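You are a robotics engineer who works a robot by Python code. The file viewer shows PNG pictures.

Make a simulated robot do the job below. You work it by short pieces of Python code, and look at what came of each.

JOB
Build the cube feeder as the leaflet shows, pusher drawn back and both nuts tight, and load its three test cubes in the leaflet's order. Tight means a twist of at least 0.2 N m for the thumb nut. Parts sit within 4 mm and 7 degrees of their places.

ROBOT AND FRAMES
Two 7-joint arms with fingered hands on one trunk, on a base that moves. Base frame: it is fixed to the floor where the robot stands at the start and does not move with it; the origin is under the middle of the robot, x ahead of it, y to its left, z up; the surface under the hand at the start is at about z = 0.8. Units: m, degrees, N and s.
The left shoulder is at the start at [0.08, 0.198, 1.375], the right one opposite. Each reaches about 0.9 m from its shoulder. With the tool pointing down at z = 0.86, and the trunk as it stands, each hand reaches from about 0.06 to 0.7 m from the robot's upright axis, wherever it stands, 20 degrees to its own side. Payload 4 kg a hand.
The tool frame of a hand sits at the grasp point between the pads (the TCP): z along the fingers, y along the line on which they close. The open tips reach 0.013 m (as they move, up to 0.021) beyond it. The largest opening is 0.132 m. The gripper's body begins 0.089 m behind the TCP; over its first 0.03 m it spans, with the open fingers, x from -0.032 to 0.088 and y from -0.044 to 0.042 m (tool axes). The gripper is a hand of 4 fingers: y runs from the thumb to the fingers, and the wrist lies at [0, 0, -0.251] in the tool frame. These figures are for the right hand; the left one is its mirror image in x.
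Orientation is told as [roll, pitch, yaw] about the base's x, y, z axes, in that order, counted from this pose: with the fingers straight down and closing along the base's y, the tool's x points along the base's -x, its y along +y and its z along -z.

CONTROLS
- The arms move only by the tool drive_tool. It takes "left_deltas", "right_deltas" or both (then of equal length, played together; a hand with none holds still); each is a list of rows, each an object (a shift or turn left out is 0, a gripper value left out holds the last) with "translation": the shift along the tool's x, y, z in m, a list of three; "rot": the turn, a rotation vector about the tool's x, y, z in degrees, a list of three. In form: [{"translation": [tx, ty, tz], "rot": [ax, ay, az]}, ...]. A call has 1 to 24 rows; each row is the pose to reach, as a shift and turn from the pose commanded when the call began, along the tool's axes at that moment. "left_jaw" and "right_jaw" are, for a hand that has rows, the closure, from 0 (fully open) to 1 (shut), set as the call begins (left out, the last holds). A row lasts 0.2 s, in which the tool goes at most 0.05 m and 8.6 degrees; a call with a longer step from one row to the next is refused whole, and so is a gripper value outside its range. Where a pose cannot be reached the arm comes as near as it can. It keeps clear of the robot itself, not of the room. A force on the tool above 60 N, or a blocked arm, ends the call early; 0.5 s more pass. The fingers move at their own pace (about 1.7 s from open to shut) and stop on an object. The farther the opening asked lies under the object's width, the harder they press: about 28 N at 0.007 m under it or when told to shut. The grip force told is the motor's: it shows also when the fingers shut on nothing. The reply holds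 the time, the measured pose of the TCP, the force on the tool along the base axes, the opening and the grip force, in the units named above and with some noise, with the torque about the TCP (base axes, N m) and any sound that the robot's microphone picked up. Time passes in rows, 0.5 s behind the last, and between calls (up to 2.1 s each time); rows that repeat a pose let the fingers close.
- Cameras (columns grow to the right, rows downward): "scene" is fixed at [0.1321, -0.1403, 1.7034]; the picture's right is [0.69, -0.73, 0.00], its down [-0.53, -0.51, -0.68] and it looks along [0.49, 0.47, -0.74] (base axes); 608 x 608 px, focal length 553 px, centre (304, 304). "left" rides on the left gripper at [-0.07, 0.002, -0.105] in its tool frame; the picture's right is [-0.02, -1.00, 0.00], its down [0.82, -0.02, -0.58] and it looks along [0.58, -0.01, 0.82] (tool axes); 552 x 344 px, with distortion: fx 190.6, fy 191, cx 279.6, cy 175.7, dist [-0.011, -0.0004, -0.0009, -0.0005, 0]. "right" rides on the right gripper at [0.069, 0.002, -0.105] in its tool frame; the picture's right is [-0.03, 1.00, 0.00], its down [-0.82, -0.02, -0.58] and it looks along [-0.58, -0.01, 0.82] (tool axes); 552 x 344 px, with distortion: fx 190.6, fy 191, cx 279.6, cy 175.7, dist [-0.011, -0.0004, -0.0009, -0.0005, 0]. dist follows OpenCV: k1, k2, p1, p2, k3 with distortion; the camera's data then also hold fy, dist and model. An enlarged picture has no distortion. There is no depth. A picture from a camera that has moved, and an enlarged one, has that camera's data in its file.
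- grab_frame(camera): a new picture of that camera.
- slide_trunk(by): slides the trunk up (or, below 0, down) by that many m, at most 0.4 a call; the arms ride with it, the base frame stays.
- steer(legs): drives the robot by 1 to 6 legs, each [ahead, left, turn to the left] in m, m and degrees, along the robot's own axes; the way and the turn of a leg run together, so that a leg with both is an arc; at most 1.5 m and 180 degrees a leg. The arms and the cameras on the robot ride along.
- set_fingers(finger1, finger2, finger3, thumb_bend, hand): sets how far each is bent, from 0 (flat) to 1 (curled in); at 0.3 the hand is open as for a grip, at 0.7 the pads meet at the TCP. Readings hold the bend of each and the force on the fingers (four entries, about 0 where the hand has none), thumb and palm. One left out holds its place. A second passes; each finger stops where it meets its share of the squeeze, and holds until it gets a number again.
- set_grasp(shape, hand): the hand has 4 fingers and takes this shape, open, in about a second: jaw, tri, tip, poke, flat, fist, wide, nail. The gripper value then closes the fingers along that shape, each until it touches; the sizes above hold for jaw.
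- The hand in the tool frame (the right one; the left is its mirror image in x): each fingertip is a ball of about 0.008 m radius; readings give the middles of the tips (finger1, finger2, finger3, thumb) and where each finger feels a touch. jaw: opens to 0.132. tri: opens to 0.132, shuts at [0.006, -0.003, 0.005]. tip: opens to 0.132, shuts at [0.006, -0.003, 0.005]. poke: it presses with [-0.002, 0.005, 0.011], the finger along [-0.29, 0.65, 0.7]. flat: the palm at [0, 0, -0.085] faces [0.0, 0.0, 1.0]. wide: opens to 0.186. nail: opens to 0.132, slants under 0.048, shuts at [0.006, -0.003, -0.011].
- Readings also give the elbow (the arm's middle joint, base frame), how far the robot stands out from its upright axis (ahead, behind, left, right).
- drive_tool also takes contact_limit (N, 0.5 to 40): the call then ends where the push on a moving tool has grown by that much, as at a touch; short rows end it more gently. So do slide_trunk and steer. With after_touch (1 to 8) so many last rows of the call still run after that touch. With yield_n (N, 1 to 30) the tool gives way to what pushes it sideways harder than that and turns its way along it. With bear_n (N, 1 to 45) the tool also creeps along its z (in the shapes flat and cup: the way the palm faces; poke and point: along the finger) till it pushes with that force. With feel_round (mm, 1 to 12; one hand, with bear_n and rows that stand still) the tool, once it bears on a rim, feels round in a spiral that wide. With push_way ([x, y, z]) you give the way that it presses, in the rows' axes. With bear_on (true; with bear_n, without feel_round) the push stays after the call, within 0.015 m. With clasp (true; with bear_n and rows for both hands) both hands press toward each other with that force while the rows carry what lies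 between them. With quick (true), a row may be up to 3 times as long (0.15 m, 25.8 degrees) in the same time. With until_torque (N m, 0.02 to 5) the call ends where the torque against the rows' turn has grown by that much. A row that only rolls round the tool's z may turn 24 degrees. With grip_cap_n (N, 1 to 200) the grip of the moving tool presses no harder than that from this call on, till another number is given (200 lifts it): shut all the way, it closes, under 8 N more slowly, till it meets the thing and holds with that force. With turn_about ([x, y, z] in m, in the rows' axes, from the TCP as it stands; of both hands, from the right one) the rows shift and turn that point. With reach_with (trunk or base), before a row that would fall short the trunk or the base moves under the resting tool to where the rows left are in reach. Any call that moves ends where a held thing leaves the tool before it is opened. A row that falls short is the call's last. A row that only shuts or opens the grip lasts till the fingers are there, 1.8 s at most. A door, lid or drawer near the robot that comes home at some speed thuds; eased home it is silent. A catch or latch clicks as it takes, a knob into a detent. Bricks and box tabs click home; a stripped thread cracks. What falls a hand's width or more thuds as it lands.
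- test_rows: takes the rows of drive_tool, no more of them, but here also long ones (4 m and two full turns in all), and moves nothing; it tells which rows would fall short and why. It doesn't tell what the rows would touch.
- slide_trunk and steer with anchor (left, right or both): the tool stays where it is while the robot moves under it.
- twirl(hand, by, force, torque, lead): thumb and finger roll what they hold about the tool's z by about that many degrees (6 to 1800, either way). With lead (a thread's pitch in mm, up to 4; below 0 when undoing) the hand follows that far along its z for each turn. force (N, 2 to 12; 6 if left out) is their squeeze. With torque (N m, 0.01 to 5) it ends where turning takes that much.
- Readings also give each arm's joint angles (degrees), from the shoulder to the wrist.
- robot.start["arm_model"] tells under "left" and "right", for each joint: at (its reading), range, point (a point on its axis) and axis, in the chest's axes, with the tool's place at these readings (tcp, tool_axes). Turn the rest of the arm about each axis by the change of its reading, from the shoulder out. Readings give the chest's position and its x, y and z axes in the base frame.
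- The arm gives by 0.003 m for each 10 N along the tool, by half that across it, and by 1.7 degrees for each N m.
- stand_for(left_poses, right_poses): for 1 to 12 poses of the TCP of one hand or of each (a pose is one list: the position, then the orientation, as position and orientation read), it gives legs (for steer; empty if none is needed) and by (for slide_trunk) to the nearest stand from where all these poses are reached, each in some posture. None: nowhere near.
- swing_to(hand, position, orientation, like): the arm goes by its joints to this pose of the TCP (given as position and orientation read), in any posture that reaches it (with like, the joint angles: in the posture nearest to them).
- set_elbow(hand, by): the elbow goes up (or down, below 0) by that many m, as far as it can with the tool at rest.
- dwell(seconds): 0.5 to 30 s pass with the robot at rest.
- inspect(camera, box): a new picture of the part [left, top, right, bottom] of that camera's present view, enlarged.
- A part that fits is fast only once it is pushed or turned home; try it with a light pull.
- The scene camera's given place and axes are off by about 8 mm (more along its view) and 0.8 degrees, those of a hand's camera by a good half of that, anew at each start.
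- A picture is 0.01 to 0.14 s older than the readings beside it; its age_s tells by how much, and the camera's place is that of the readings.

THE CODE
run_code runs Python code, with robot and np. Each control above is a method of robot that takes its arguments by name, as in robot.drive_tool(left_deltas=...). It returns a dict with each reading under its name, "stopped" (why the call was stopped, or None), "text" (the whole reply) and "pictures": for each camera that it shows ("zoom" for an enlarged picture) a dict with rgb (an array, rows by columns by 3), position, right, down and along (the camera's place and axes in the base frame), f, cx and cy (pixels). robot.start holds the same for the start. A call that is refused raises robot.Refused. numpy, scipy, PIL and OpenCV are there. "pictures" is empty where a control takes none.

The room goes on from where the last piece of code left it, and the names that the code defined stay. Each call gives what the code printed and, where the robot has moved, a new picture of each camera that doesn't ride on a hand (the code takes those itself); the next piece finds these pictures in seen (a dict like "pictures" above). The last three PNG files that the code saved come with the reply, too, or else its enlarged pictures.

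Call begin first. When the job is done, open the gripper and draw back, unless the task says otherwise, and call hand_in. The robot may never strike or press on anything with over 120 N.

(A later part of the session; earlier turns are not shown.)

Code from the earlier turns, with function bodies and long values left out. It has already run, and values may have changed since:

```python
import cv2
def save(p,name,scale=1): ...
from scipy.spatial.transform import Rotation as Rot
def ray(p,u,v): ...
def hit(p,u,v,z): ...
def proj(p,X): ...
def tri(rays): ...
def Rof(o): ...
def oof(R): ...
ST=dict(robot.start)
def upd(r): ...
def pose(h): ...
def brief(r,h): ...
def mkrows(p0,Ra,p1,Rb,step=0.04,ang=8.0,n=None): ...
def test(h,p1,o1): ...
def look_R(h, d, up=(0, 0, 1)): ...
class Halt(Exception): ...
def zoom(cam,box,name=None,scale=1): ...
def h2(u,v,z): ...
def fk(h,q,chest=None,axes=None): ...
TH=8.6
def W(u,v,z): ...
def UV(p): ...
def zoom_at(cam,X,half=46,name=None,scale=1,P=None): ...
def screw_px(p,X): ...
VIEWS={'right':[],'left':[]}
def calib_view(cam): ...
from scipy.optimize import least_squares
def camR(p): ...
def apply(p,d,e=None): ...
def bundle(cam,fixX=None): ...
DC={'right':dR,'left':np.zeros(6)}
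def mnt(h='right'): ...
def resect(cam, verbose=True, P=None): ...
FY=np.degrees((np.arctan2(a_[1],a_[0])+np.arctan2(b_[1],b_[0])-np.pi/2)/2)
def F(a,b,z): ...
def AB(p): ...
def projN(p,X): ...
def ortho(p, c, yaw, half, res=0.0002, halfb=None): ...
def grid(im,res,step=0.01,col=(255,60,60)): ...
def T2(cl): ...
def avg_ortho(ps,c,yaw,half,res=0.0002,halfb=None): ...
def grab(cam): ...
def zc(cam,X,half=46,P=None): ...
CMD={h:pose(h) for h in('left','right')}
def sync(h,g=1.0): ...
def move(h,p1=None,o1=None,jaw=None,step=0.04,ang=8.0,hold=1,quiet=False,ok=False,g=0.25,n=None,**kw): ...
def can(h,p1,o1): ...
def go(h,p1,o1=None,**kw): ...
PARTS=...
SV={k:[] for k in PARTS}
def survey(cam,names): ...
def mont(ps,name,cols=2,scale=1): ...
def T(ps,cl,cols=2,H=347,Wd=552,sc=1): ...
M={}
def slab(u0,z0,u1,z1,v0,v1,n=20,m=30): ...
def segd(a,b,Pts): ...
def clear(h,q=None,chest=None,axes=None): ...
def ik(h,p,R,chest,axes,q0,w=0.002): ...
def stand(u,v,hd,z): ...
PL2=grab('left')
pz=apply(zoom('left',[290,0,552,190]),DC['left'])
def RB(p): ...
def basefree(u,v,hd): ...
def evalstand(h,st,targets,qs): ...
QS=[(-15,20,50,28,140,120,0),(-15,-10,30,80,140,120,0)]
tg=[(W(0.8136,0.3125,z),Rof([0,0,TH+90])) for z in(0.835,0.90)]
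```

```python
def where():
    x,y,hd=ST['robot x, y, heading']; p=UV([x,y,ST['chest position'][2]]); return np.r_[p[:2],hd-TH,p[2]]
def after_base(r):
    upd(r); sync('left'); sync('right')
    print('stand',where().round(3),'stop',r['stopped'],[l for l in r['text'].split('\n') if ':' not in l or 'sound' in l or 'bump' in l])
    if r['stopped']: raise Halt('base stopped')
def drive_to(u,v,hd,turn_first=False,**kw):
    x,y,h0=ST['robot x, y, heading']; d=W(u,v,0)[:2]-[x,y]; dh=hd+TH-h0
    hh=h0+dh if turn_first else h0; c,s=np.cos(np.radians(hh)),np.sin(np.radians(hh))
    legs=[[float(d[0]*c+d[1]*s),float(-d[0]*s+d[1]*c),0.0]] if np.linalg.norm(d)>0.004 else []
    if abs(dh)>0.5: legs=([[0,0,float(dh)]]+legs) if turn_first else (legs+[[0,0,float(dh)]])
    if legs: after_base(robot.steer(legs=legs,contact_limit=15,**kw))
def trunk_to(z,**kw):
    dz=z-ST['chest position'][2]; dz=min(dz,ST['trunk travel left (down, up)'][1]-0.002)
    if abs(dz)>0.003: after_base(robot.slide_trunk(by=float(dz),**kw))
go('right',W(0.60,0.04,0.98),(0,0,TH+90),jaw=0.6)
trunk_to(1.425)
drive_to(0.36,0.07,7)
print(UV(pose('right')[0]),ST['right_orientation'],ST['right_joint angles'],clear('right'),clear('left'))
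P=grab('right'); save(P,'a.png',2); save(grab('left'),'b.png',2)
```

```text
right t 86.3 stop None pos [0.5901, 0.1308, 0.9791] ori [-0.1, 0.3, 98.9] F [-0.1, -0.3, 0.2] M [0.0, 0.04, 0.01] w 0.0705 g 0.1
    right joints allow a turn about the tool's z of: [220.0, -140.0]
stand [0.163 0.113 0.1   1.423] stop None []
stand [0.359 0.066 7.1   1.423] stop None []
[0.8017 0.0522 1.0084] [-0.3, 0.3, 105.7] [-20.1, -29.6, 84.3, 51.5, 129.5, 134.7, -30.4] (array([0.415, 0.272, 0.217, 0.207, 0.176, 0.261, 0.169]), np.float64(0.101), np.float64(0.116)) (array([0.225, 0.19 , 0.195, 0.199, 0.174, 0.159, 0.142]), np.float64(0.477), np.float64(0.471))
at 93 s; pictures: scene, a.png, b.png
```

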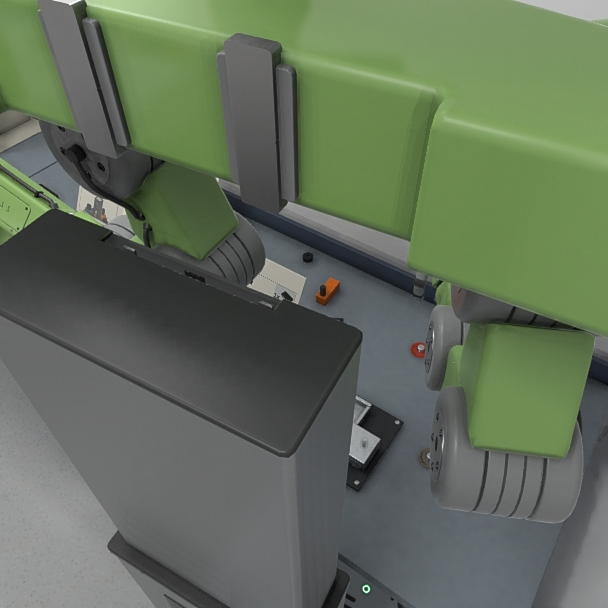

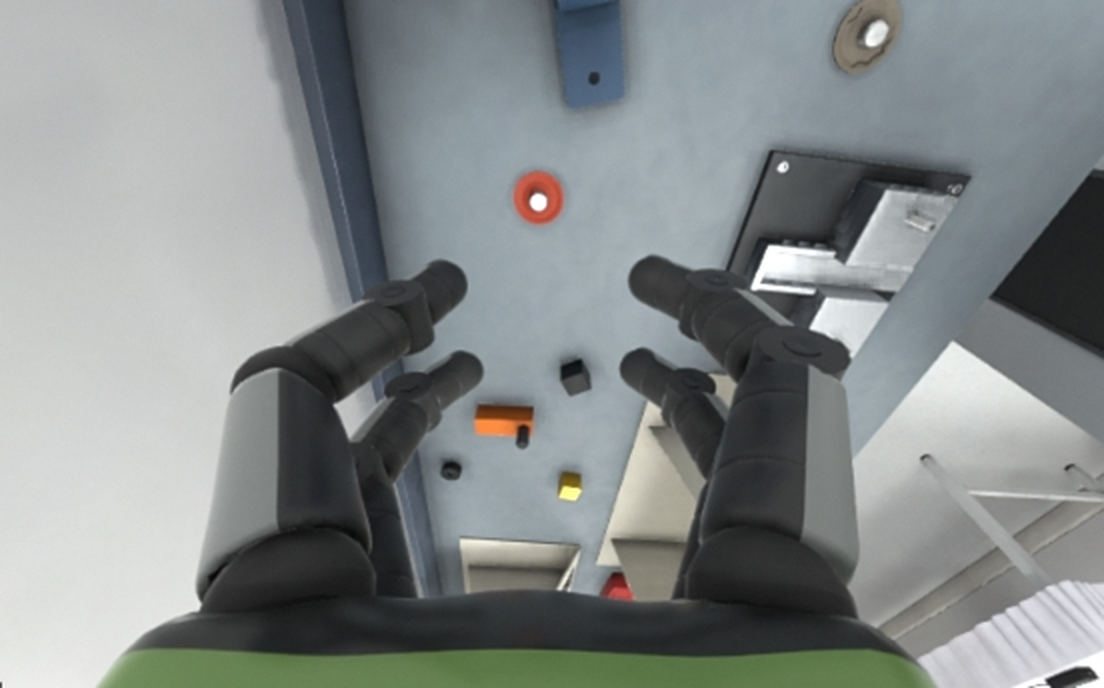

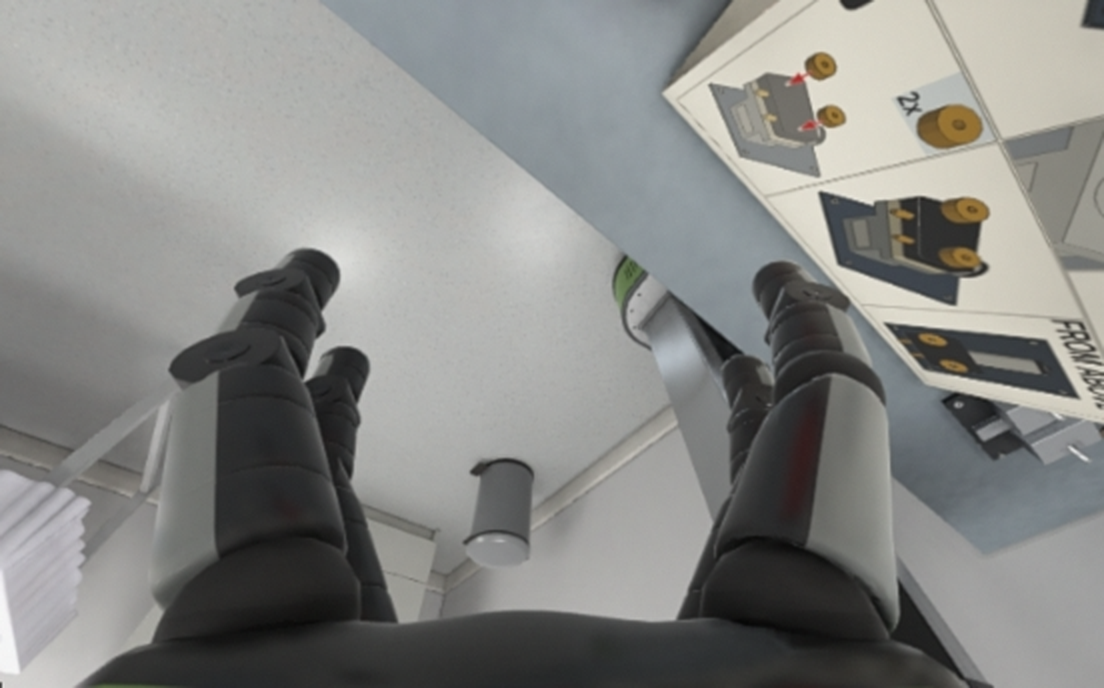

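```python
for k in('pusher','black','yellow','nut1'): SV[k]=[]
PARTS.update(pusher=W(0.835,0.297,0.825),black=W(0.7644,0.227,0.812),yellow=W(0.7494,0.41,0.812),nut1=W(0.9026,0.398,0.81))
def safe(h,lim=0.015):
    c,w,wr=clear(h); print('   clear',c.min(),w,wr,'q',ST[h+'_joint angles'],'chest z',ST['chest position'][2])
    if min(c.min(),w,wr)<lim: raise Halt('too close')
go('right',W(0.81,0.19,0.96),(0,0,TH+90),hold=2); safe('right'); P=survey('right',['pusher','black','yellow','nut1'])
go('right',W(0.8136,0.30,0.92),(0,0,TH+90),hold=2); safe('right'); P=survey('right',['pusher','black','yellow','nut1'])
mont(SV['pusher']+SV['black']+SV['yellow']+SV['nut1'],'a.png'); save(P,'b.png',2)
```

```text
right t 94.9 stop None pos [0.7711, 0.3066, 0.9592] ori [0.2, -0.1, 98.7] F [-1.0, -0.6, -0.2] M [0.0, 0.01, 0.03] w 0.0525 g 0.0
    right joints allow a turn about the tool's z of: [180.0, -180.0]
   clear 0.118 0.094 0.15 q [-34.7, -2.1, 59.0, 42.9, 136.9, 124.1, -1.7] chest z 1.4234
right t 96.4 stop None pos [0.7601, 0.4173, 0.9198] ori [0.2, -0.1, 98.7] F [0.2, 0.3, 0.4] M [0.03, -0.01, -0.01] w 0.0525 g 0.2
    right joints allow a turn about the tool's z of: [160.0, -190.0]
   clear 0.076 0.09 0.154 q [-43.1, 27.8, 31.1, 29.2, 146.4, 106.6, 16.0] chest z 1.4227
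at 96 s; pictures: scene, a.png, b.png
```

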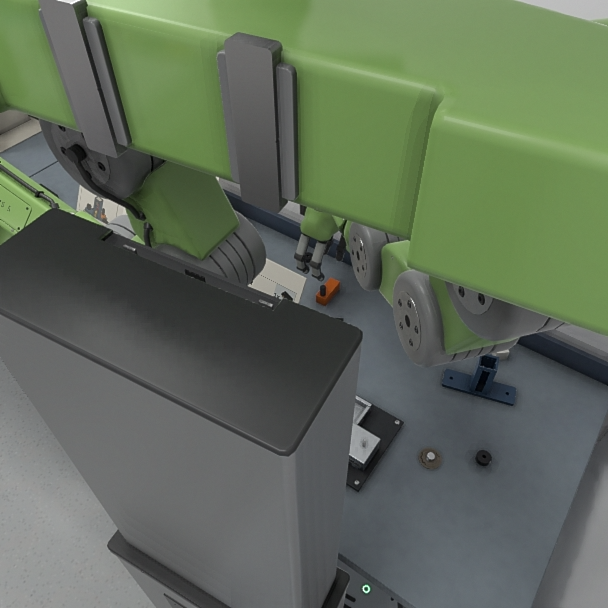

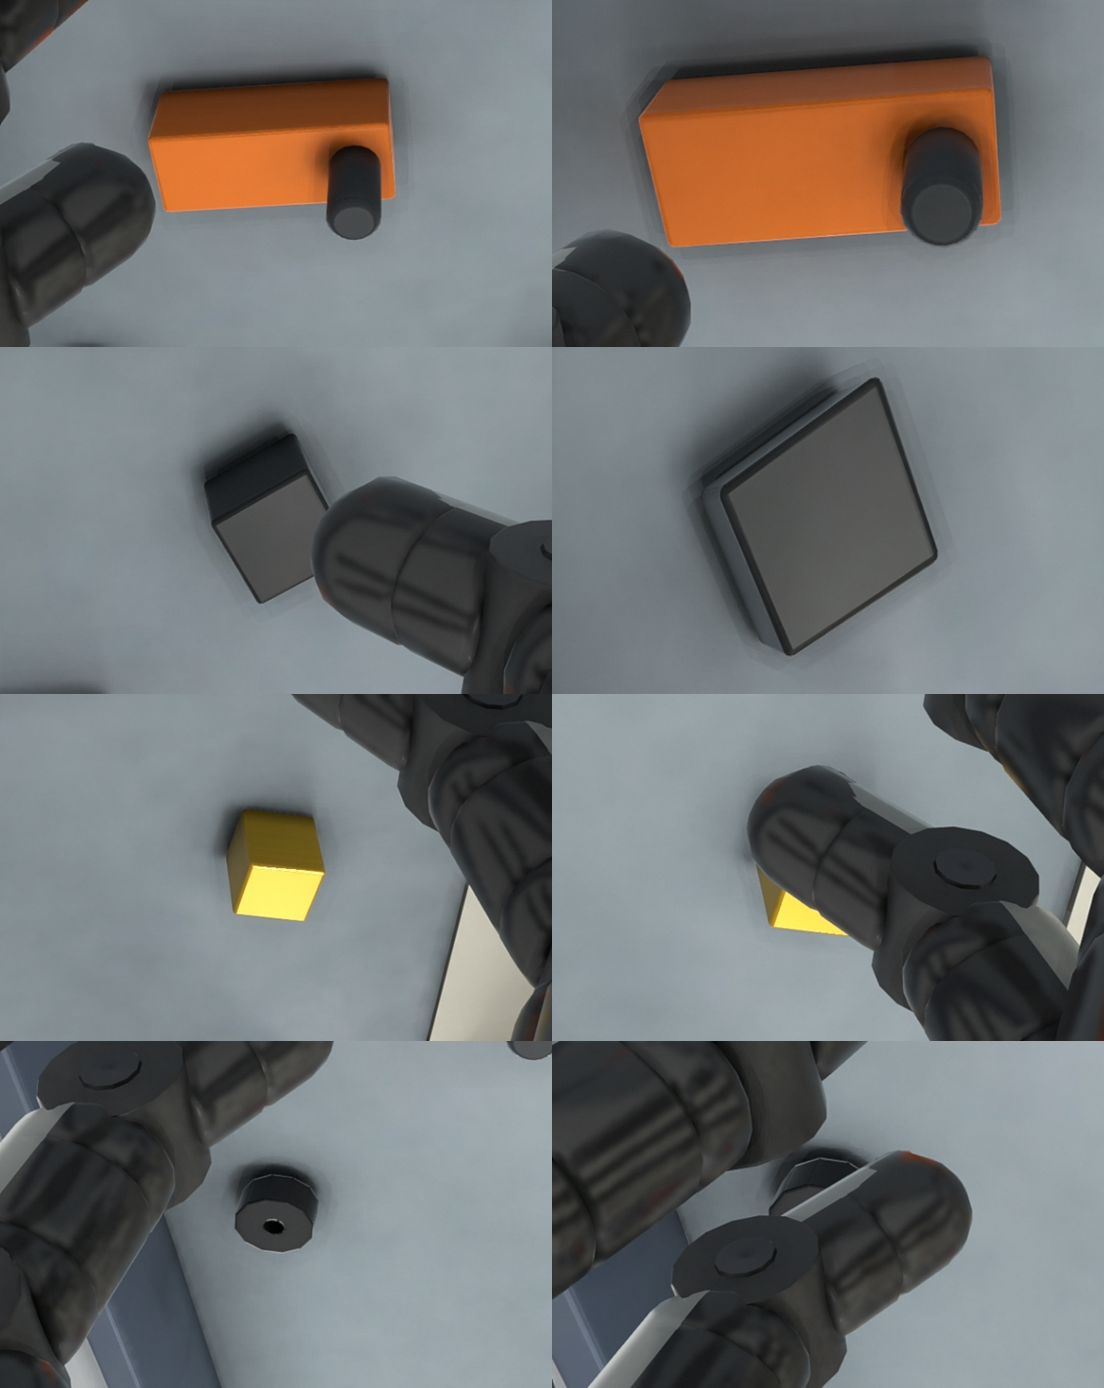

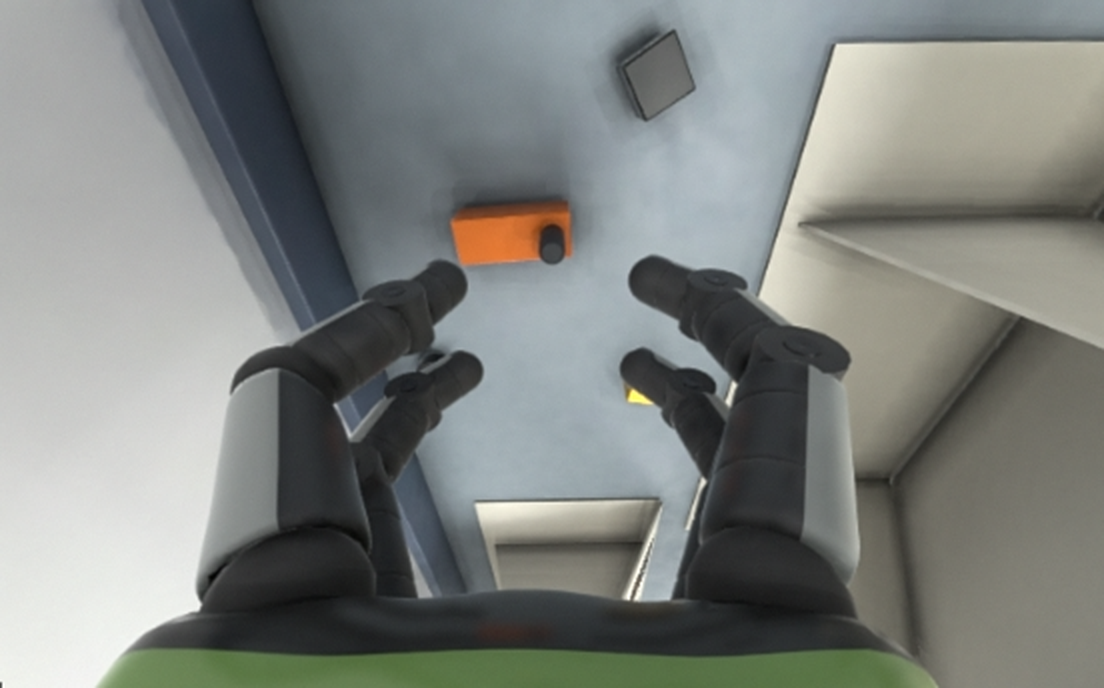

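```python
ps=SV['pusher']+SV['black']+SV['yellow']+SV['nut1']
for n,c in dict(knobtop=[(354,221),(944,207)],pFL=[(165,212),(669,247)],pFR=[(149,138),(640,117)],pRL=[(396,198),(1001,222)],pRR=[(390,126),(995,90)],pRRb=[(387,80),(990,58)],b1=[(213,524),(719,487)],b2=[(306,471),(879,377)],b3=[(260,604),(790,657)]).items():
    X,e=T(ps,c); M[n]=X; print(n,UV(X),e)
print('yellow',[UV(hit(ps[4],u,v-694,0.824)) for u,v in[(251,864),(324,870),(305,921),(234,913)]])
print('nut1',UV(hit(ps[6],274,1226-1041,0.816)))
# nominal mount: mean over all views
mm=[];
for v in VIEWS['right']:
    p,R=v['pose']; mm.append(Rot.from_matrix(R.T@camR(v['P'])))
Rm=Rot.concatenate(mm).mean().as_matrix(); print(Rm.T)
NOM={'right':dict(position=np.array([0.069,0.0008,-0.1058]),right=Rm[:,0],down=Rm[:,1],along=Rm[:,2])}
def intool(p,h='right'):
    # the same picture with its camera placed in the tool frame
    q=dict(p); m=apply(NOM[h],DC[h]); q.update({k:m[k] for k in('position','right','down','along')}); return q
def circ(p,C,r,n=72):
    d=C-p['position']; L=np.linalg.norm(d); d/=L; e1=np.cross(d,[0,1,0.01]); e1/=np.linalg.norm(e1); e2=np.cross(d,e1)
    t=np.linspace(0,2*np.pi,n); rr=r*np.sqrt(1-(r/L)**2); return C-d*r*r/L+rr*(np.outer(np.cos(t),e1)+np.outer(np.sin(t),e2))
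def draw(p,lines,sc=2,col=(0,255,0)):
    im=cv2.resize(p['rgb'],None,fx=sc,fy=sc,interpolation=cv2.INTER_CUBIC)
    for L in lines:
        uv=(projN(p,np.array(L,float))+0.5)*sc-0.5; cv2.polylines(im,[np.round(uv*8).astype(np.int32)],False,col,1,cv2.LINE_AA,3)
    return im
w=ST['right_width']/2+0.008; print(ST['right_fingertips'],w)
tips=[np.array([sx*0.018,sy*w,0.0052]) for sx in(1,-1) for sy in(1,-1)]
z1=intool(zoom('right',[195,120,255,200])); z2=intool(zoom('right',[300,120,360,200]))
print(z1['rgb'].shape)
mont([draw(z,[circ(z,t,0.008) for t in tips]) for z in(z1,z2)],'a.png')
```

```text
knobtop [0.814  0.2946 0.8488] [0.2 0.2]
pFL [0.867  0.311  0.8235] [0.2 0.2]
pFR [0.8682 0.2869 0.8223] [0.2 0.2]
pRL [0.8038 0.3076 0.8233] [0.4 0.4]
pRR [0.8049 0.2832 0.8242] [0.3 0.3]
pRRb [0.8054 0.2837 0.801 ] [0.2 0.2]
b1 [0.7818 0.2224 0.8242] [0.8 0.8]
b2 [0.761  0.2107 0.8234] [0.4 0.4]
b3 [0.7693 0.2438 0.8228] [0.5 0.5]
yellow [array([0.7594, 0.3944, 0.824 ]), array([0.736 , 0.3978, 0.824 ]), array([0.7399, 0.4227, 0.824 ]), array([0.7636, 0.4181, 0.824 ])]
nut1 [0.9027 0.3972 0.816 ]
[[-0.0254  0.9997  0.    ]
 [-0.816  -0.0207 -0.5777]
 [-0.5775 -0.0147  0.8163]]
[[0.0178, 0.0343, 0.0046], [-0.0181, 0.0345, 0.0052], [-0.0184, -0.0338, 0.0046], [0.018, -0.0335, 0.005]] 0.03425
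(347, 552, 3)
at 96 s; pictures: none, as the robot has not moved
```

View /workdir/runs/start0/a.png

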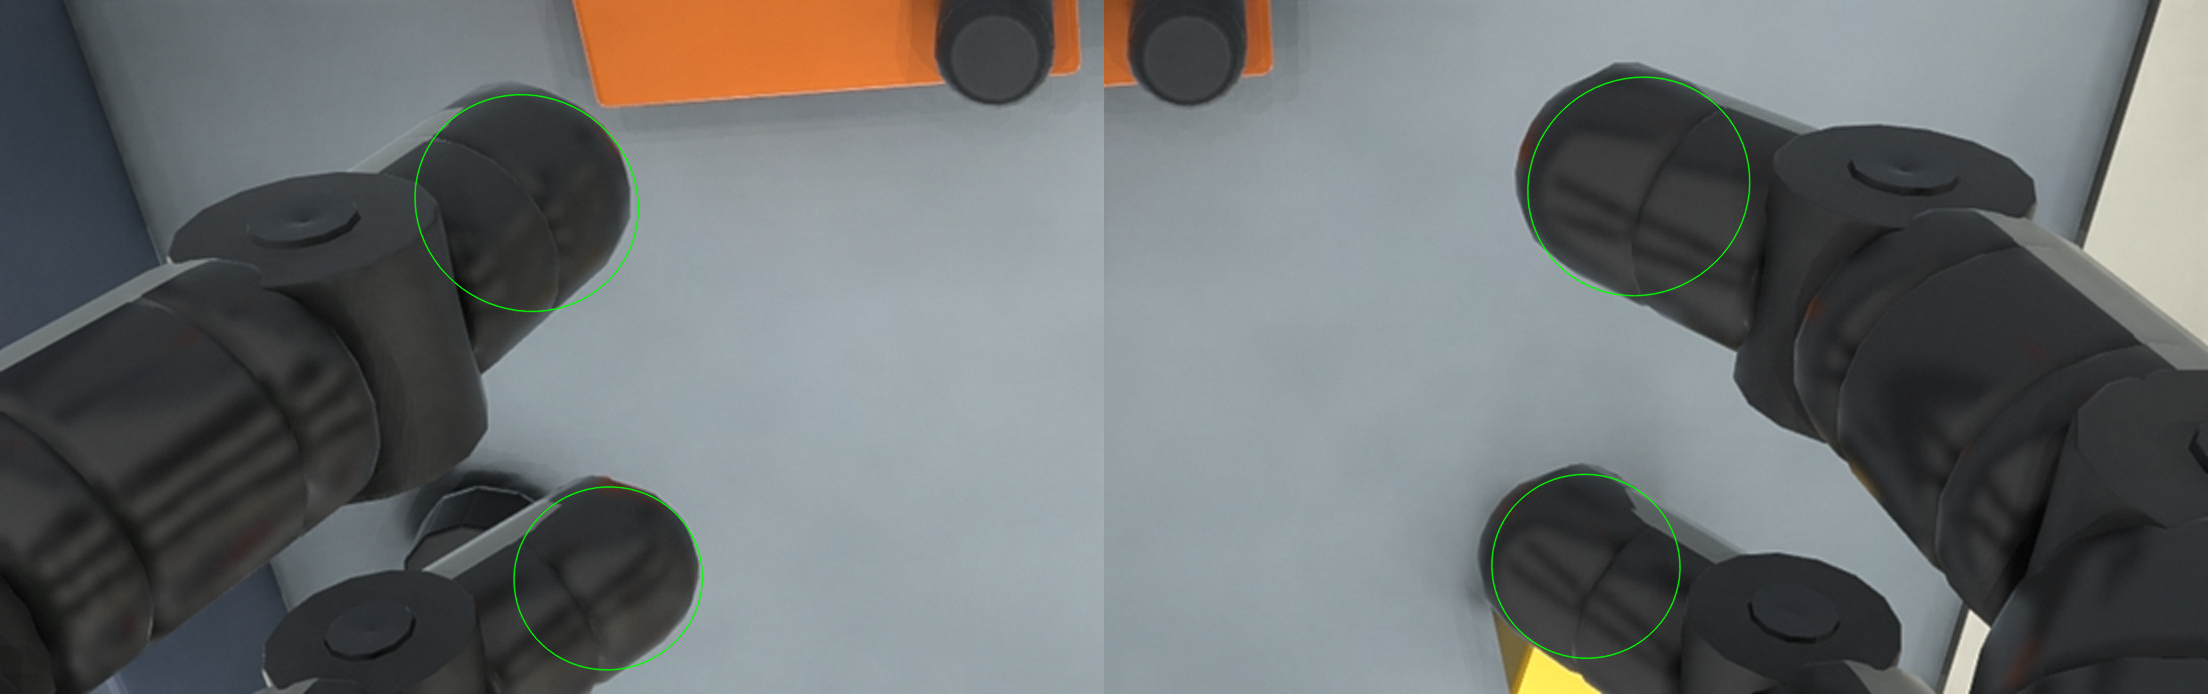

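```python
PINCH=np.array([0.018,0,0.005])
def tcp_for(X,o,pt=None):
    R=Rof(o) if np.ndim(o)==1 else o; return np.array(X)-R@(PINCH if pt is None else pt)
def pinchpos(h='right'): return CMD[h][0]+CMD[h][1]@PINCH
upd(robot.set_grasp(shape='tip',hand='right'))
o=(0,0,TH+93.2); K=W(0.814,0.2946,0.8488)
go('right',tcp_for(K+[0,0,0.03],o),o,jaw=0.7,hold=4); safe('right')
P=grab('right'); z1=zc('right',K,46,P)
go('right',tcp_for(K+[0,0,-0.009],o),o,step=0.01,hold=2,contact_limit=4); safe('right')
P=grab('right'); z2=zc('right',K,46,P)
def ring(C,r,n=48,R=None):
    t=np.linspace(0,2*np.pi,n); L=r*np.c_[np.cos(t),np.sin(t),0*t]; return C+(L if R is None else L@R.T)
zt=intool(z2)
mont([draw(z1,[ring(K,0.005)]),draw(zt,[ring(np.array([0.0184,-0.0005,-0.004]),0.005)])],'a.png',cols=1)
```

```text
right t 98.8 stop None pos [0.7589, 0.4317, 0.8823] ori [0.1, 0.1, 101.7] F [-1.0, 0.8, 0.5] M [0.0, -0.05, 0.03] w 0.0579 g 0.0
    right joints allow a turn about the tool's z of: [150.0, -190.0]
   clear 0.065 0.089 0.156 q [-44.1, 37.9, 17.7, 24.0, 151.3, 95.2, 19.0] chest z 1.4236
right t 101.4 stop None pos [0.7586, 0.4332, 0.8446] ori [0.1, 0.1, 101.7] F [-0.1, 0.2, 0.5] M [-0.02, 0.01, -0.02] w 0.0399 g 0.0
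    right joints allow a turn about the tool's z of: [140.0, -200.0]
   clear 0.062 0.09 0.155 q [-44.1, 51.0, -0.2, 18.3, 156.6, 81.8, 24.4] chest z 1.4236
at 101 s; pictures: scene, a.png
```

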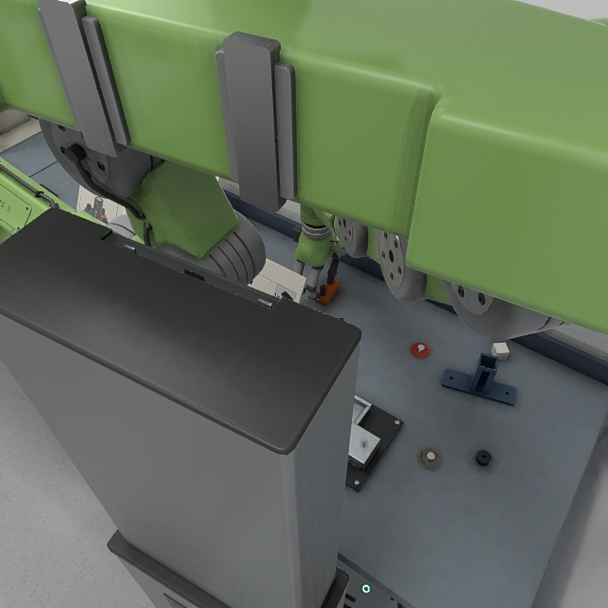

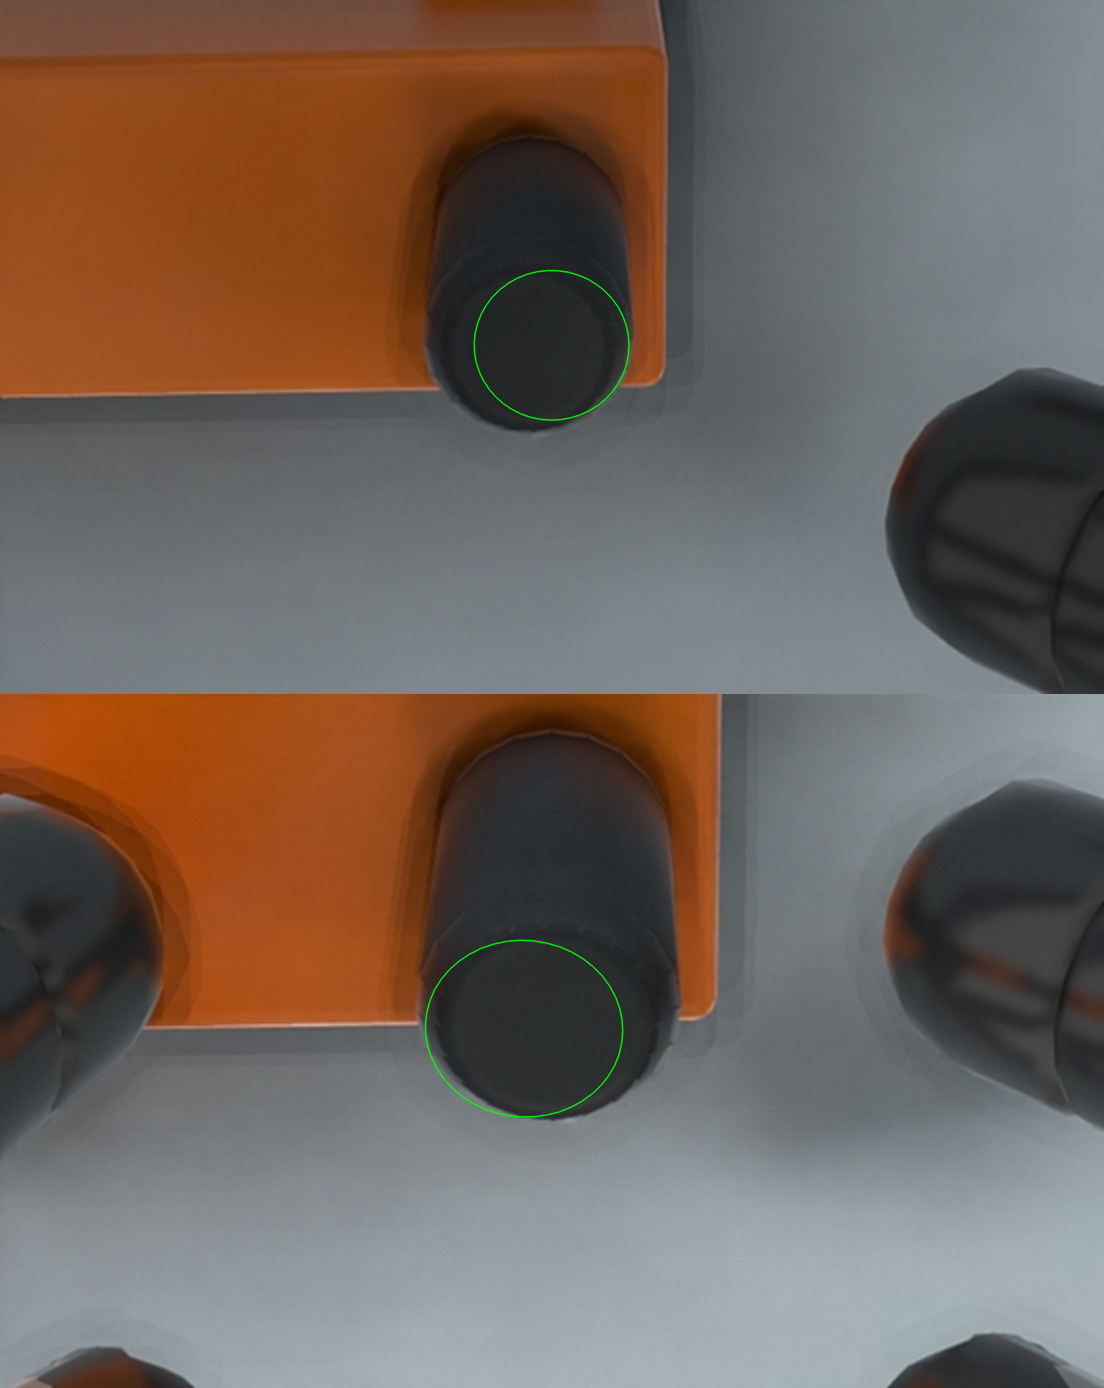

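```python
def rel(h,d,rot=(0,0,0),**kw):
    p,R=CMD[h]; return move(h,p+R@np.array(d,float),R@Rot.from_rotvec(rot,degrees=True).as_matrix(),**kw)
def up(h,dz,**kw): return move(h,CMD[h][0]+[0,0,dz],**kw)
def fing(h='right'): print('   fingers',ST[h+'_finger forces'],ST[h+'_bend'],ST[h+'_fingertips'],'w',ST[h+'_width'],'g',ST[h+'_grip_force'])
rel('right',[0,0.0012,0],quiet=True)
r=move('right',jaw=1.0,grip_cap_n=14,hold=4); fing(); print(r['text'])
a=zc('right',K,60)
up('right',0.02,step=0.005,hold=2); fing()
b=zc('right',K+[0,0,0.02],60)
mont([a,b],'a.png'); save(grab('right'),'b.png',2)
```

```text
right t 105.3 stop None pos [0.7572, 0.4313, 0.8452] ori [0.1, 0.1, 101.7] F [-0.9, 0.0, 0.6] M [0.0, 0.02, 0.0] w 0.0056 g 13.7
    right joints allow a turn about the tool's z of: [150.0, -200.0]
   fingers [11.2, 0.0, 0.0, 0.1, 11.1, 0.0] [0.67, 0.71, 0.71, 0.68] [[0.0178, 0.0147, 0.0048], [-0.0167, 0.0054, 0.0039], [-0.0181, -0.0053, 0.0043], [0.0179, -0.0094, 0.0047]] w 0.0056 g 13.7
clock: 105.3
left_position: [0.2884, 0.7044, 1.0097]
left_orientation: [-0.3, 0.2, 45.5]
left_contact_force: [-0.2, 0.0, -0.5]
left_mean force: [-0.05, 0.01, 0.05]
left_moment: [-0.01, -0.01, 0.01]
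left_width: 0.132
left_grip_force: 0.0
left_shape: jaw
left_bend: [0.3, 0.3, 0.3, 0.3]
left_finger forces: [0.0, 0.0, 0.1, 0.0, 0.0, 0.0]
left_fingertips: [[-0.0179, 0.0743, 0.0053], [0.0181, 0.0738, 0.005], [0.0177, -0.0741, 0.005], [-0.0172, -0.0742, 0.0048]]
left_joint angles: [87.5, -27.1, 80.1, 55.0, 53.2, -138.8, 85.8]
left_elbow: [0.3526, 0.4061, 1.2014]
right_position: [0.7572, 0.4313, 0.8452]
right_orientation: [0.1, 0.1, 101.7]
right_contact_force: [-0.9, 0.0, 0.6]
right_mean force: [-0.06, -0.01, -0.06]
right_moment: [0.0, 0.02, 0.0]
right_width: 0.0056
right_grip_force: 13.7
right_shape: tip
right_bend: [0.67, 0.71, 0.71, 0.68]
right_finger forces: [11.2, 0.0, 0.0, 0.1, 11.1, 0.0]
right_fingertips: [[0.0178, 0.0147, 0.0048], [-0.0167, 0.0054, 0.0039], [-0.0181, -0.0053, 0.0043], [0.0179, -0.0094, 0.0047]]
right_touch: [[0.0174, 0.0091, 0.0031], -, -, [0.0181, -0.0044, 0.0037]]
right_joint angles: [-44.2, 48.5, 2.5, 19.3, 156.1, 83.2, 24.0]
right_elbow: [0.617, 0.1901, 1.2344]
right joints allow a turn about the tool's z of: [150.0, -200.0]
trunk travel left (down, up): [-0.833, 0.007]
robot x, y, heading: [0.345, 0.119, 15.6]
stands out: [0.533, 0.275, 0.664, 0.291]
chest position: [0.3473, 0.123, 1.4236]
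chest axes: [[0.9639, 0.2663, -0.0014], [-0.2663, 0.9639, -0.002], [0.0009, 0.0024, 1.0]]
right t 107.0 stop None pos [0.7566, 0.4306, 0.8669] ori [0.1, 0.1, 101.7] F [-0.3, -0.4, -0.3] M [0.0, 0.01, -0.02] w 0.0056 g 14.2
    right joints allow a turn about the tool's z of: [150.0, -190.0]
   fingers [11.2, 0.1, 0.0, 0.0, 11.1, 0.0] [0.67, 0.71, 0.71, 0.68] [[0.0178, 0.0147, 0.0048], [-0.0167, 0.0054, 0.0039], [-0.0181, -0.0053, 0.0043], [0.0179, -0.0094, 0.0047]] w 0.0056 g 14.2
at 107 s; pictures: scene, a.png, b.png
```

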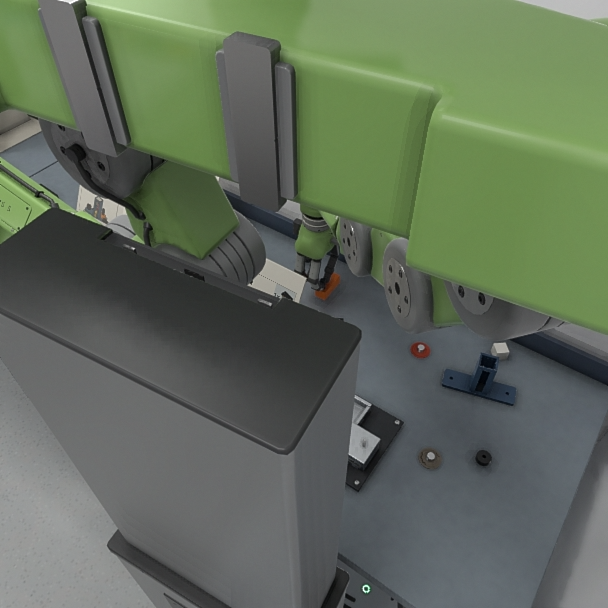

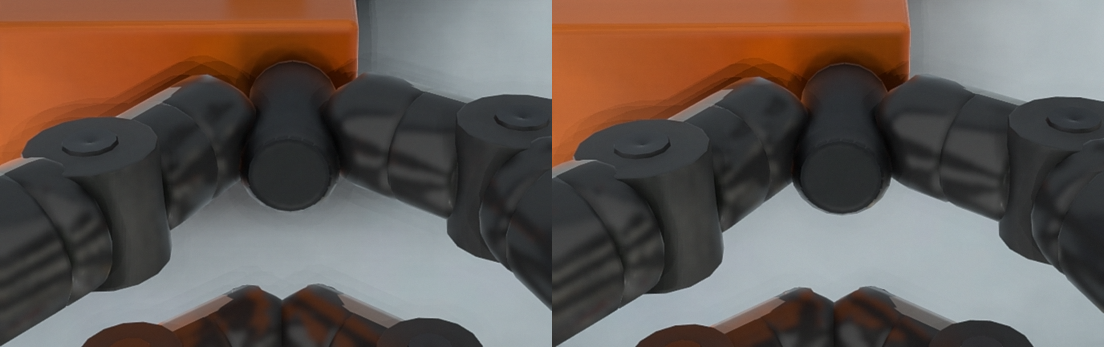

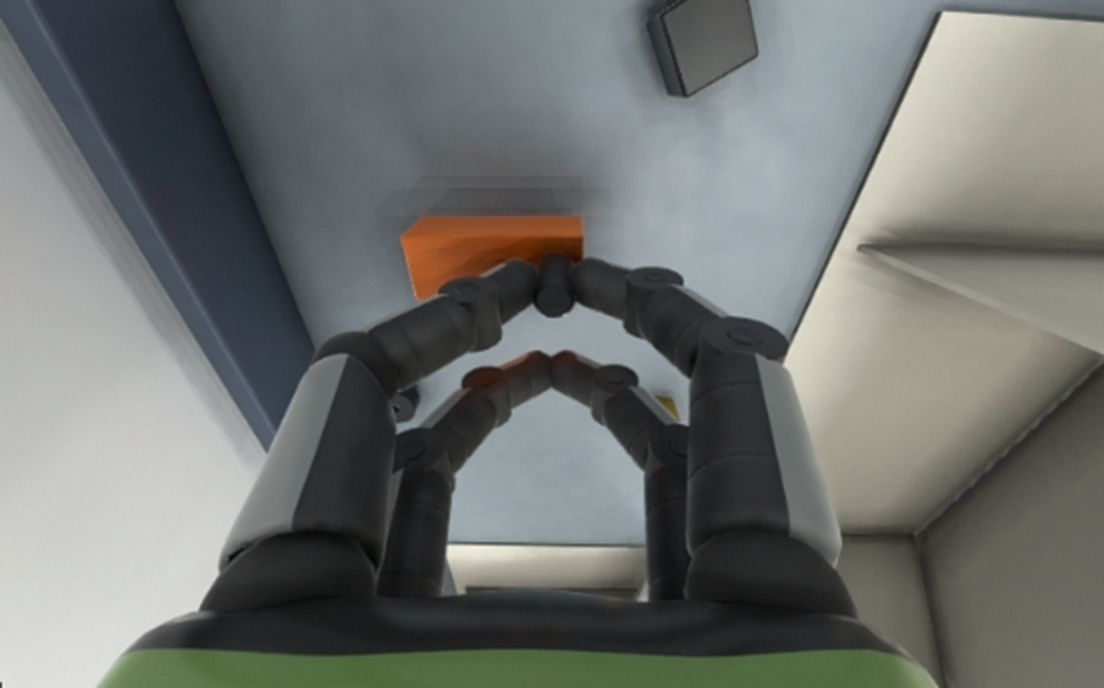

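```python
go('right',W(0.815,0.29,0.95),step=0.02); safe('right')
go('right',W(0.80,0.03,0.97),step=0.025); safe('right')
drive_to(0.18,0.10,0,turn_first=True)
trunk_to(1.39)
print(UV(pose('right')[0]),ST['right_orientation']); safe('right')
go('right',W(0.60,0.03,0.95),(0,0,TH+10),step=0.02,ang=6); safe('right')
go('right',W(0.60,0.03,0.95),(0,0,TH-90),step=0.02,ang=6,hold=2); safe('right'); fing()
P=grab('right'); save(P,'a.png',2)
```

```text
right t 108.6 stop None pos [0.7641, 0.4102, 0.9516] ori [0.1, 0.1, 101.7] F [-0.1, 0.6, -1.2] M [0.01, 0.01, -0.01] w 0.0056 g 14.3
    right joints allow a turn about the tool's z of: [170.0, -180.0]
   clear 0.086 0.089 0.155 q [-42.4, 23.9, 35.9, 34.8, 141.4, 116.0, 7.5] chest z 1.4225
right t 112.0 stop None pos [0.7869, 0.1482, 0.9712] ori [0.0, 0.1, 101.7] F [-0.3, 0.6, -1.4] M [0.02, 0.02, -0.01] w 0.0056 g 14.7
    right joints allow a turn about the tool's z of: [220.0, -150.0]
   clear 0.185 0.103 0.122 q [-16.7, -27.4, 70.3, 62.8, 130.5, 133.9, -29.1] chest z 1.4223
stand [ 0.184  0.102 -0.2    1.422] stop None []
stand [ 0.185  0.102 -0.2    1.39 ] stop None []
[0.6146 0.0103 0.9387] [0.1, -0.1, 94.8]
   clear 0.133 0.292 0.156 q [-16.7, -27.4, 70.2, 62.8, 130.5, 133.9, -29.2] chest z 1.3896
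right t 121.6 stop None pos [0.589, 0.1199, 0.9488] ori [-0.4, -0.1, 18.5] F [-0.2, -0.9, -1.1] M [0.03, 0.03, -0.02] w 0.0056 g 14.3
    right joints allow a turn about the tool's z of: [140.0, -230.0]
   clear 0.112 0.306 0.155 q [-20.7, -22.5, 58.4, 76.0, 120.8, 146.4, 41.6] chest z 1.3896
right t 125.5 stop None pos [0.5888, 0.1183, 0.949] ori [0.0, -0.2, -81.5] F [-0.3, -0.1, -0.4] M [-0.01, 0.0, -0.01] w 0.0056 g 13.6
    right joints allow a turn about the tool's z of: [40.0, -330.0]
   clear 0.069 0.304 0.162 q [-20.5, -14.2, 41.2, 88.0, 115.3, 153.4, 135.7] chest z 1.4006
   fingers [11.1, 0.0, 0.1, 0.1, 11.1, 0.0] [0.67, 0.71, 0.71, 0.68] [[0.0178, 0.0147, 0.0048], [-0.0167, 0.0054, 0.0039], [-0.0181, -0.0053, 0.0043], [0.0179, -0.0094, 0.0047]] w 0.0056 g 13.6
at 126 s; pictures: scene, a.png
```

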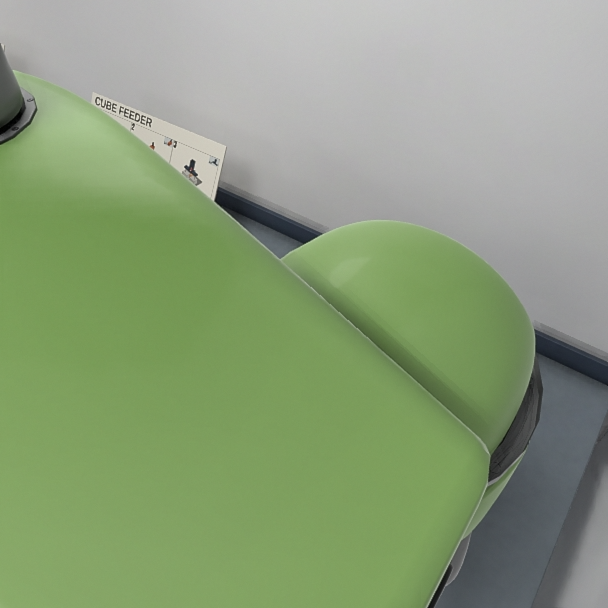

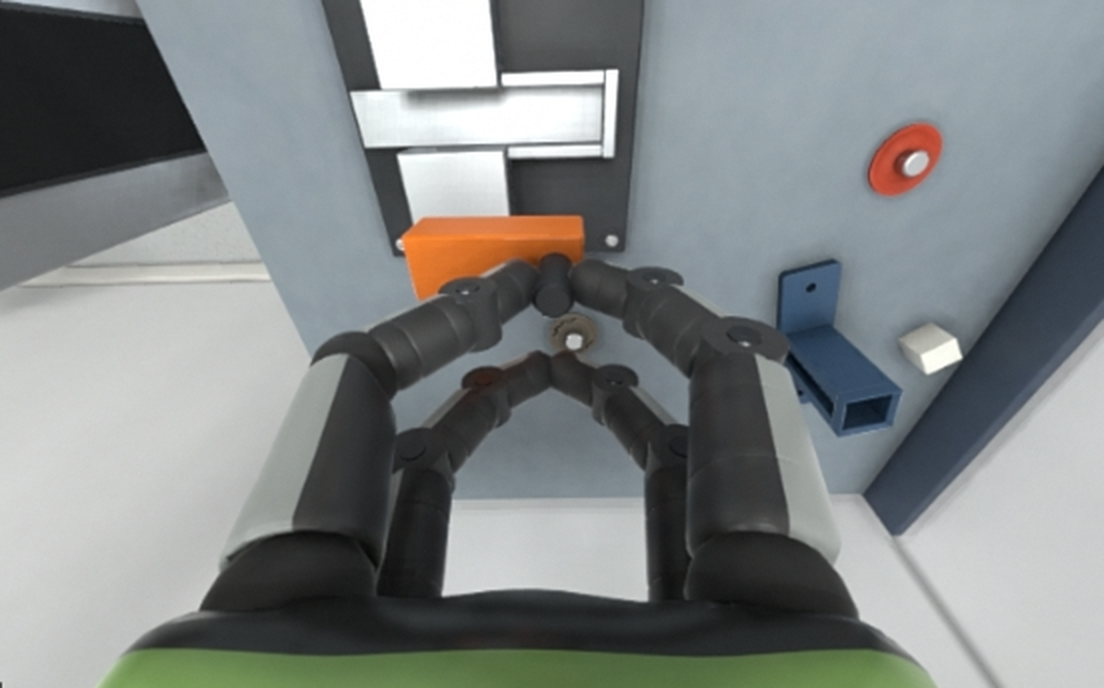

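```python
zp=intool(zoom('right',[196,100,300,165]))
# first guess: knob axis at pinch, body toward -y
def box_lines(C,R,half):
    s=np.array([[-1,-1],[1,-1],[1,1],[-1,1],[-1,-1]]); L=[]
    for z in(-1,1): L.append(C+(np.c_[s,np.full(5,z)]*half)@R.T)
    for a,b in s[:4]: L.append(C+(np.array([[a,b,-1],[a,b,1]])*half)@R.T)
    return L
Cp=np.array([0.018,0.002-0.0225,0.005+0.0163+0.01175]); hp=np.array([0.012,0.032,0.01175])
save({'rgb':draw(zp,box_lines(Cp,np.eye(3),hp)+[ring(np.array([0.018,0.002,-0.004]),0.0045)])},'a.png'); save(zp,'b.png',2)
```

```text
at 126 s; pictures: a.png, b.png
```

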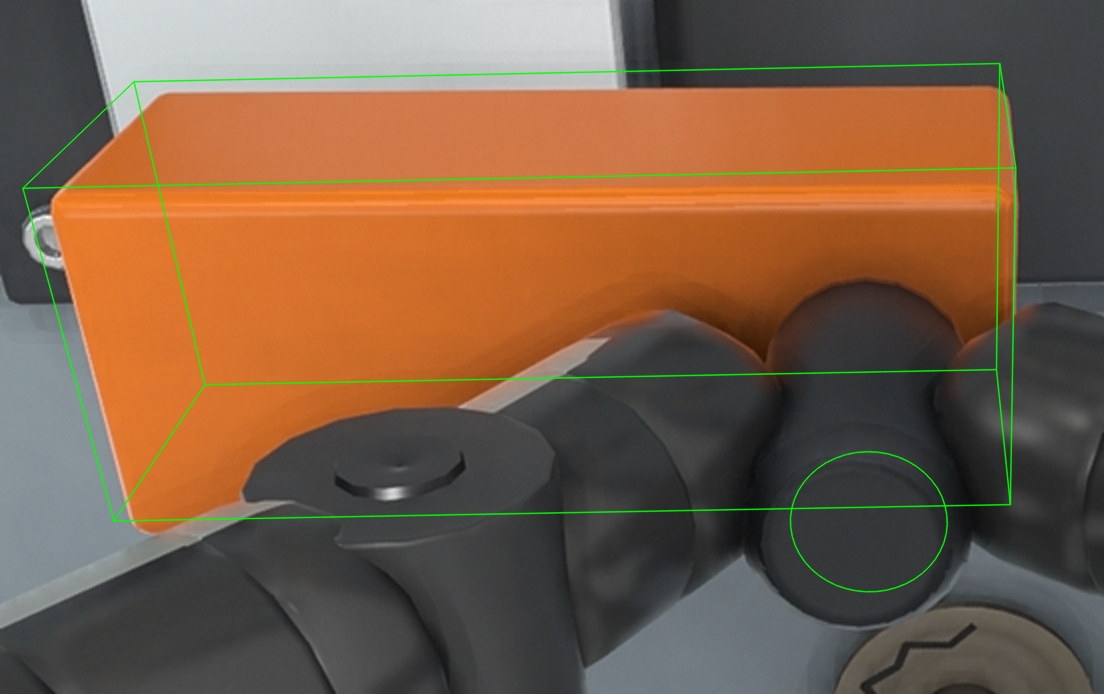

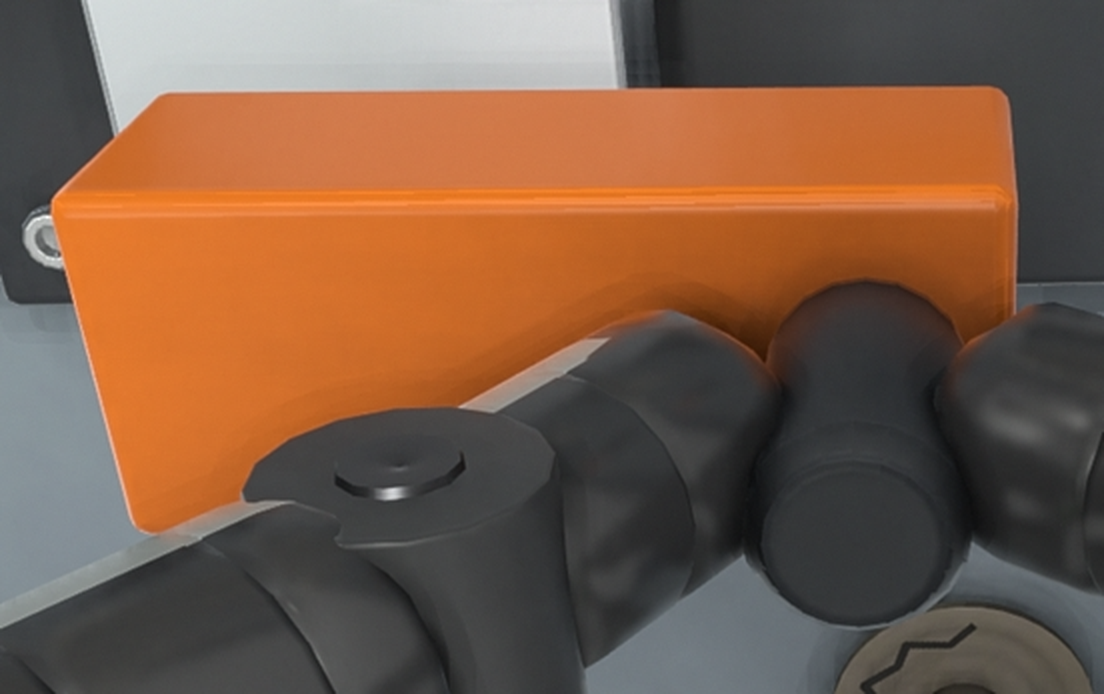

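```python
def px(u,v,sc=2): return (np.array([u,v],float)+0.5)/sc-0.5
def fit_pose(p,model,pix,C0,sig=(0.002,0.002,0.001,0.03,0.03,0.05),extra=None):
    def res(x):
        R=Rot.from_rotvec(x[3:6]).as_matrix(); X=C0+x[:3]+np.array(model(x[6:]))@R.T
        return np.r_[(projN(p,X)-pix).ravel()/1.5,x[:6]/np.array(sig),x[6:]/(extra if extra is not None else [])]
    s=least_squares(res,np.zeros(6+(0 if extra is None else len(extra))),x_scale=0.001)
    print('fit C',C0+s.x[:3],'rot',np.degrees(s.x[3:6]).round(2),'extra',s.x[6:],'res px',(s.fun[:pix.size]*1.5).round(1))
    return C0+s.x[:3],Rot.from_rotvec(s.x[3:6]).as_matrix(),s.x[6:]
def pm(e):
    l=0.0317+e[0]; w=0.012; h=0.01175
    return [[w,-l,-h],[w,l,-h],[-w,-l,-h],[w,-l,h],[w,l,h],[0,l-0.0095+e[1],-h-0.0253+e[2]]]
pix=np.array([px(*q) for q in[(51,199),(1018,196),(135,537),(162,94),(1003,86),(853,540)]])
Cp,Rp,ex=fit_pose(zp,pm,pix,Cp,extra=np.array([0.0005,0.001,0.001])); hp=np.array([0.012,0.0317+ex[0],0.01175])
# wanted: pusher's y along +a, z down
def tool_for(Cw,Rw,Ct,Rt):
    R=Rw@Rt.T; return np.array(Cw)-R@Ct,R
Rw=Rof([0,0,FY-90]); print(Rw)
p,R=tool_for(F(0.060-0.003-hp[1],0,0.8115+0.01175+0.034),Rw,Cp,Rp); print(p,oof(R))
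go('right',p+[0,0,0.02],R,step=0.02,quiet=True)
go('right',p,R,step=0.01,hold=3,contact_limit=4); safe('right')
e,P=resect('right'); save(P,'a.png',2)
```

```text
fit C [ 0.0168 -0.0196  0.0324] rot [-0.39 -0.3   0.6 ] extra [-0.0005 -0.0008  0.0009] res px [ 0.1  1.1 -0.2 -1.2  0.1 -2.  -0.5  0.4  0.3  0.9  0.2  0.5]
[[-0.1497  0.9887  0.    ]
 [ 0.9887  0.1497  0.    ]
 [ 0.      0.     -1.    ]]
[0.5974 0.1594 0.8895] [ -0.3835   0.3026 -80.7931]
right t 128.2 stop None pos [0.5991, 0.1595, 0.8902] ori [-0.4, 0.2, -80.8] F [-0.3, -0.1, -0.4] M [0.0, -0.03, 0.03] w 0.0056 g 13.9
    right joints allow a turn about the tool's z of: [20.0, -340.0]
   clear 0.031 0.288 0.173 q [-24.7, -2.5, 23.7, 85.3, 129.5, 135.7, 153.3] chest z 1.4006
   resect n 4 mm [13.3   3.46  3.21] deg [-1.05  3.83  0.1 ] raw px [-16.8  52.3 -56.  -16.3   2.6   3.    0.5   3.8] cost 4572.9
at 128 s; pictures: scene, a.png
```

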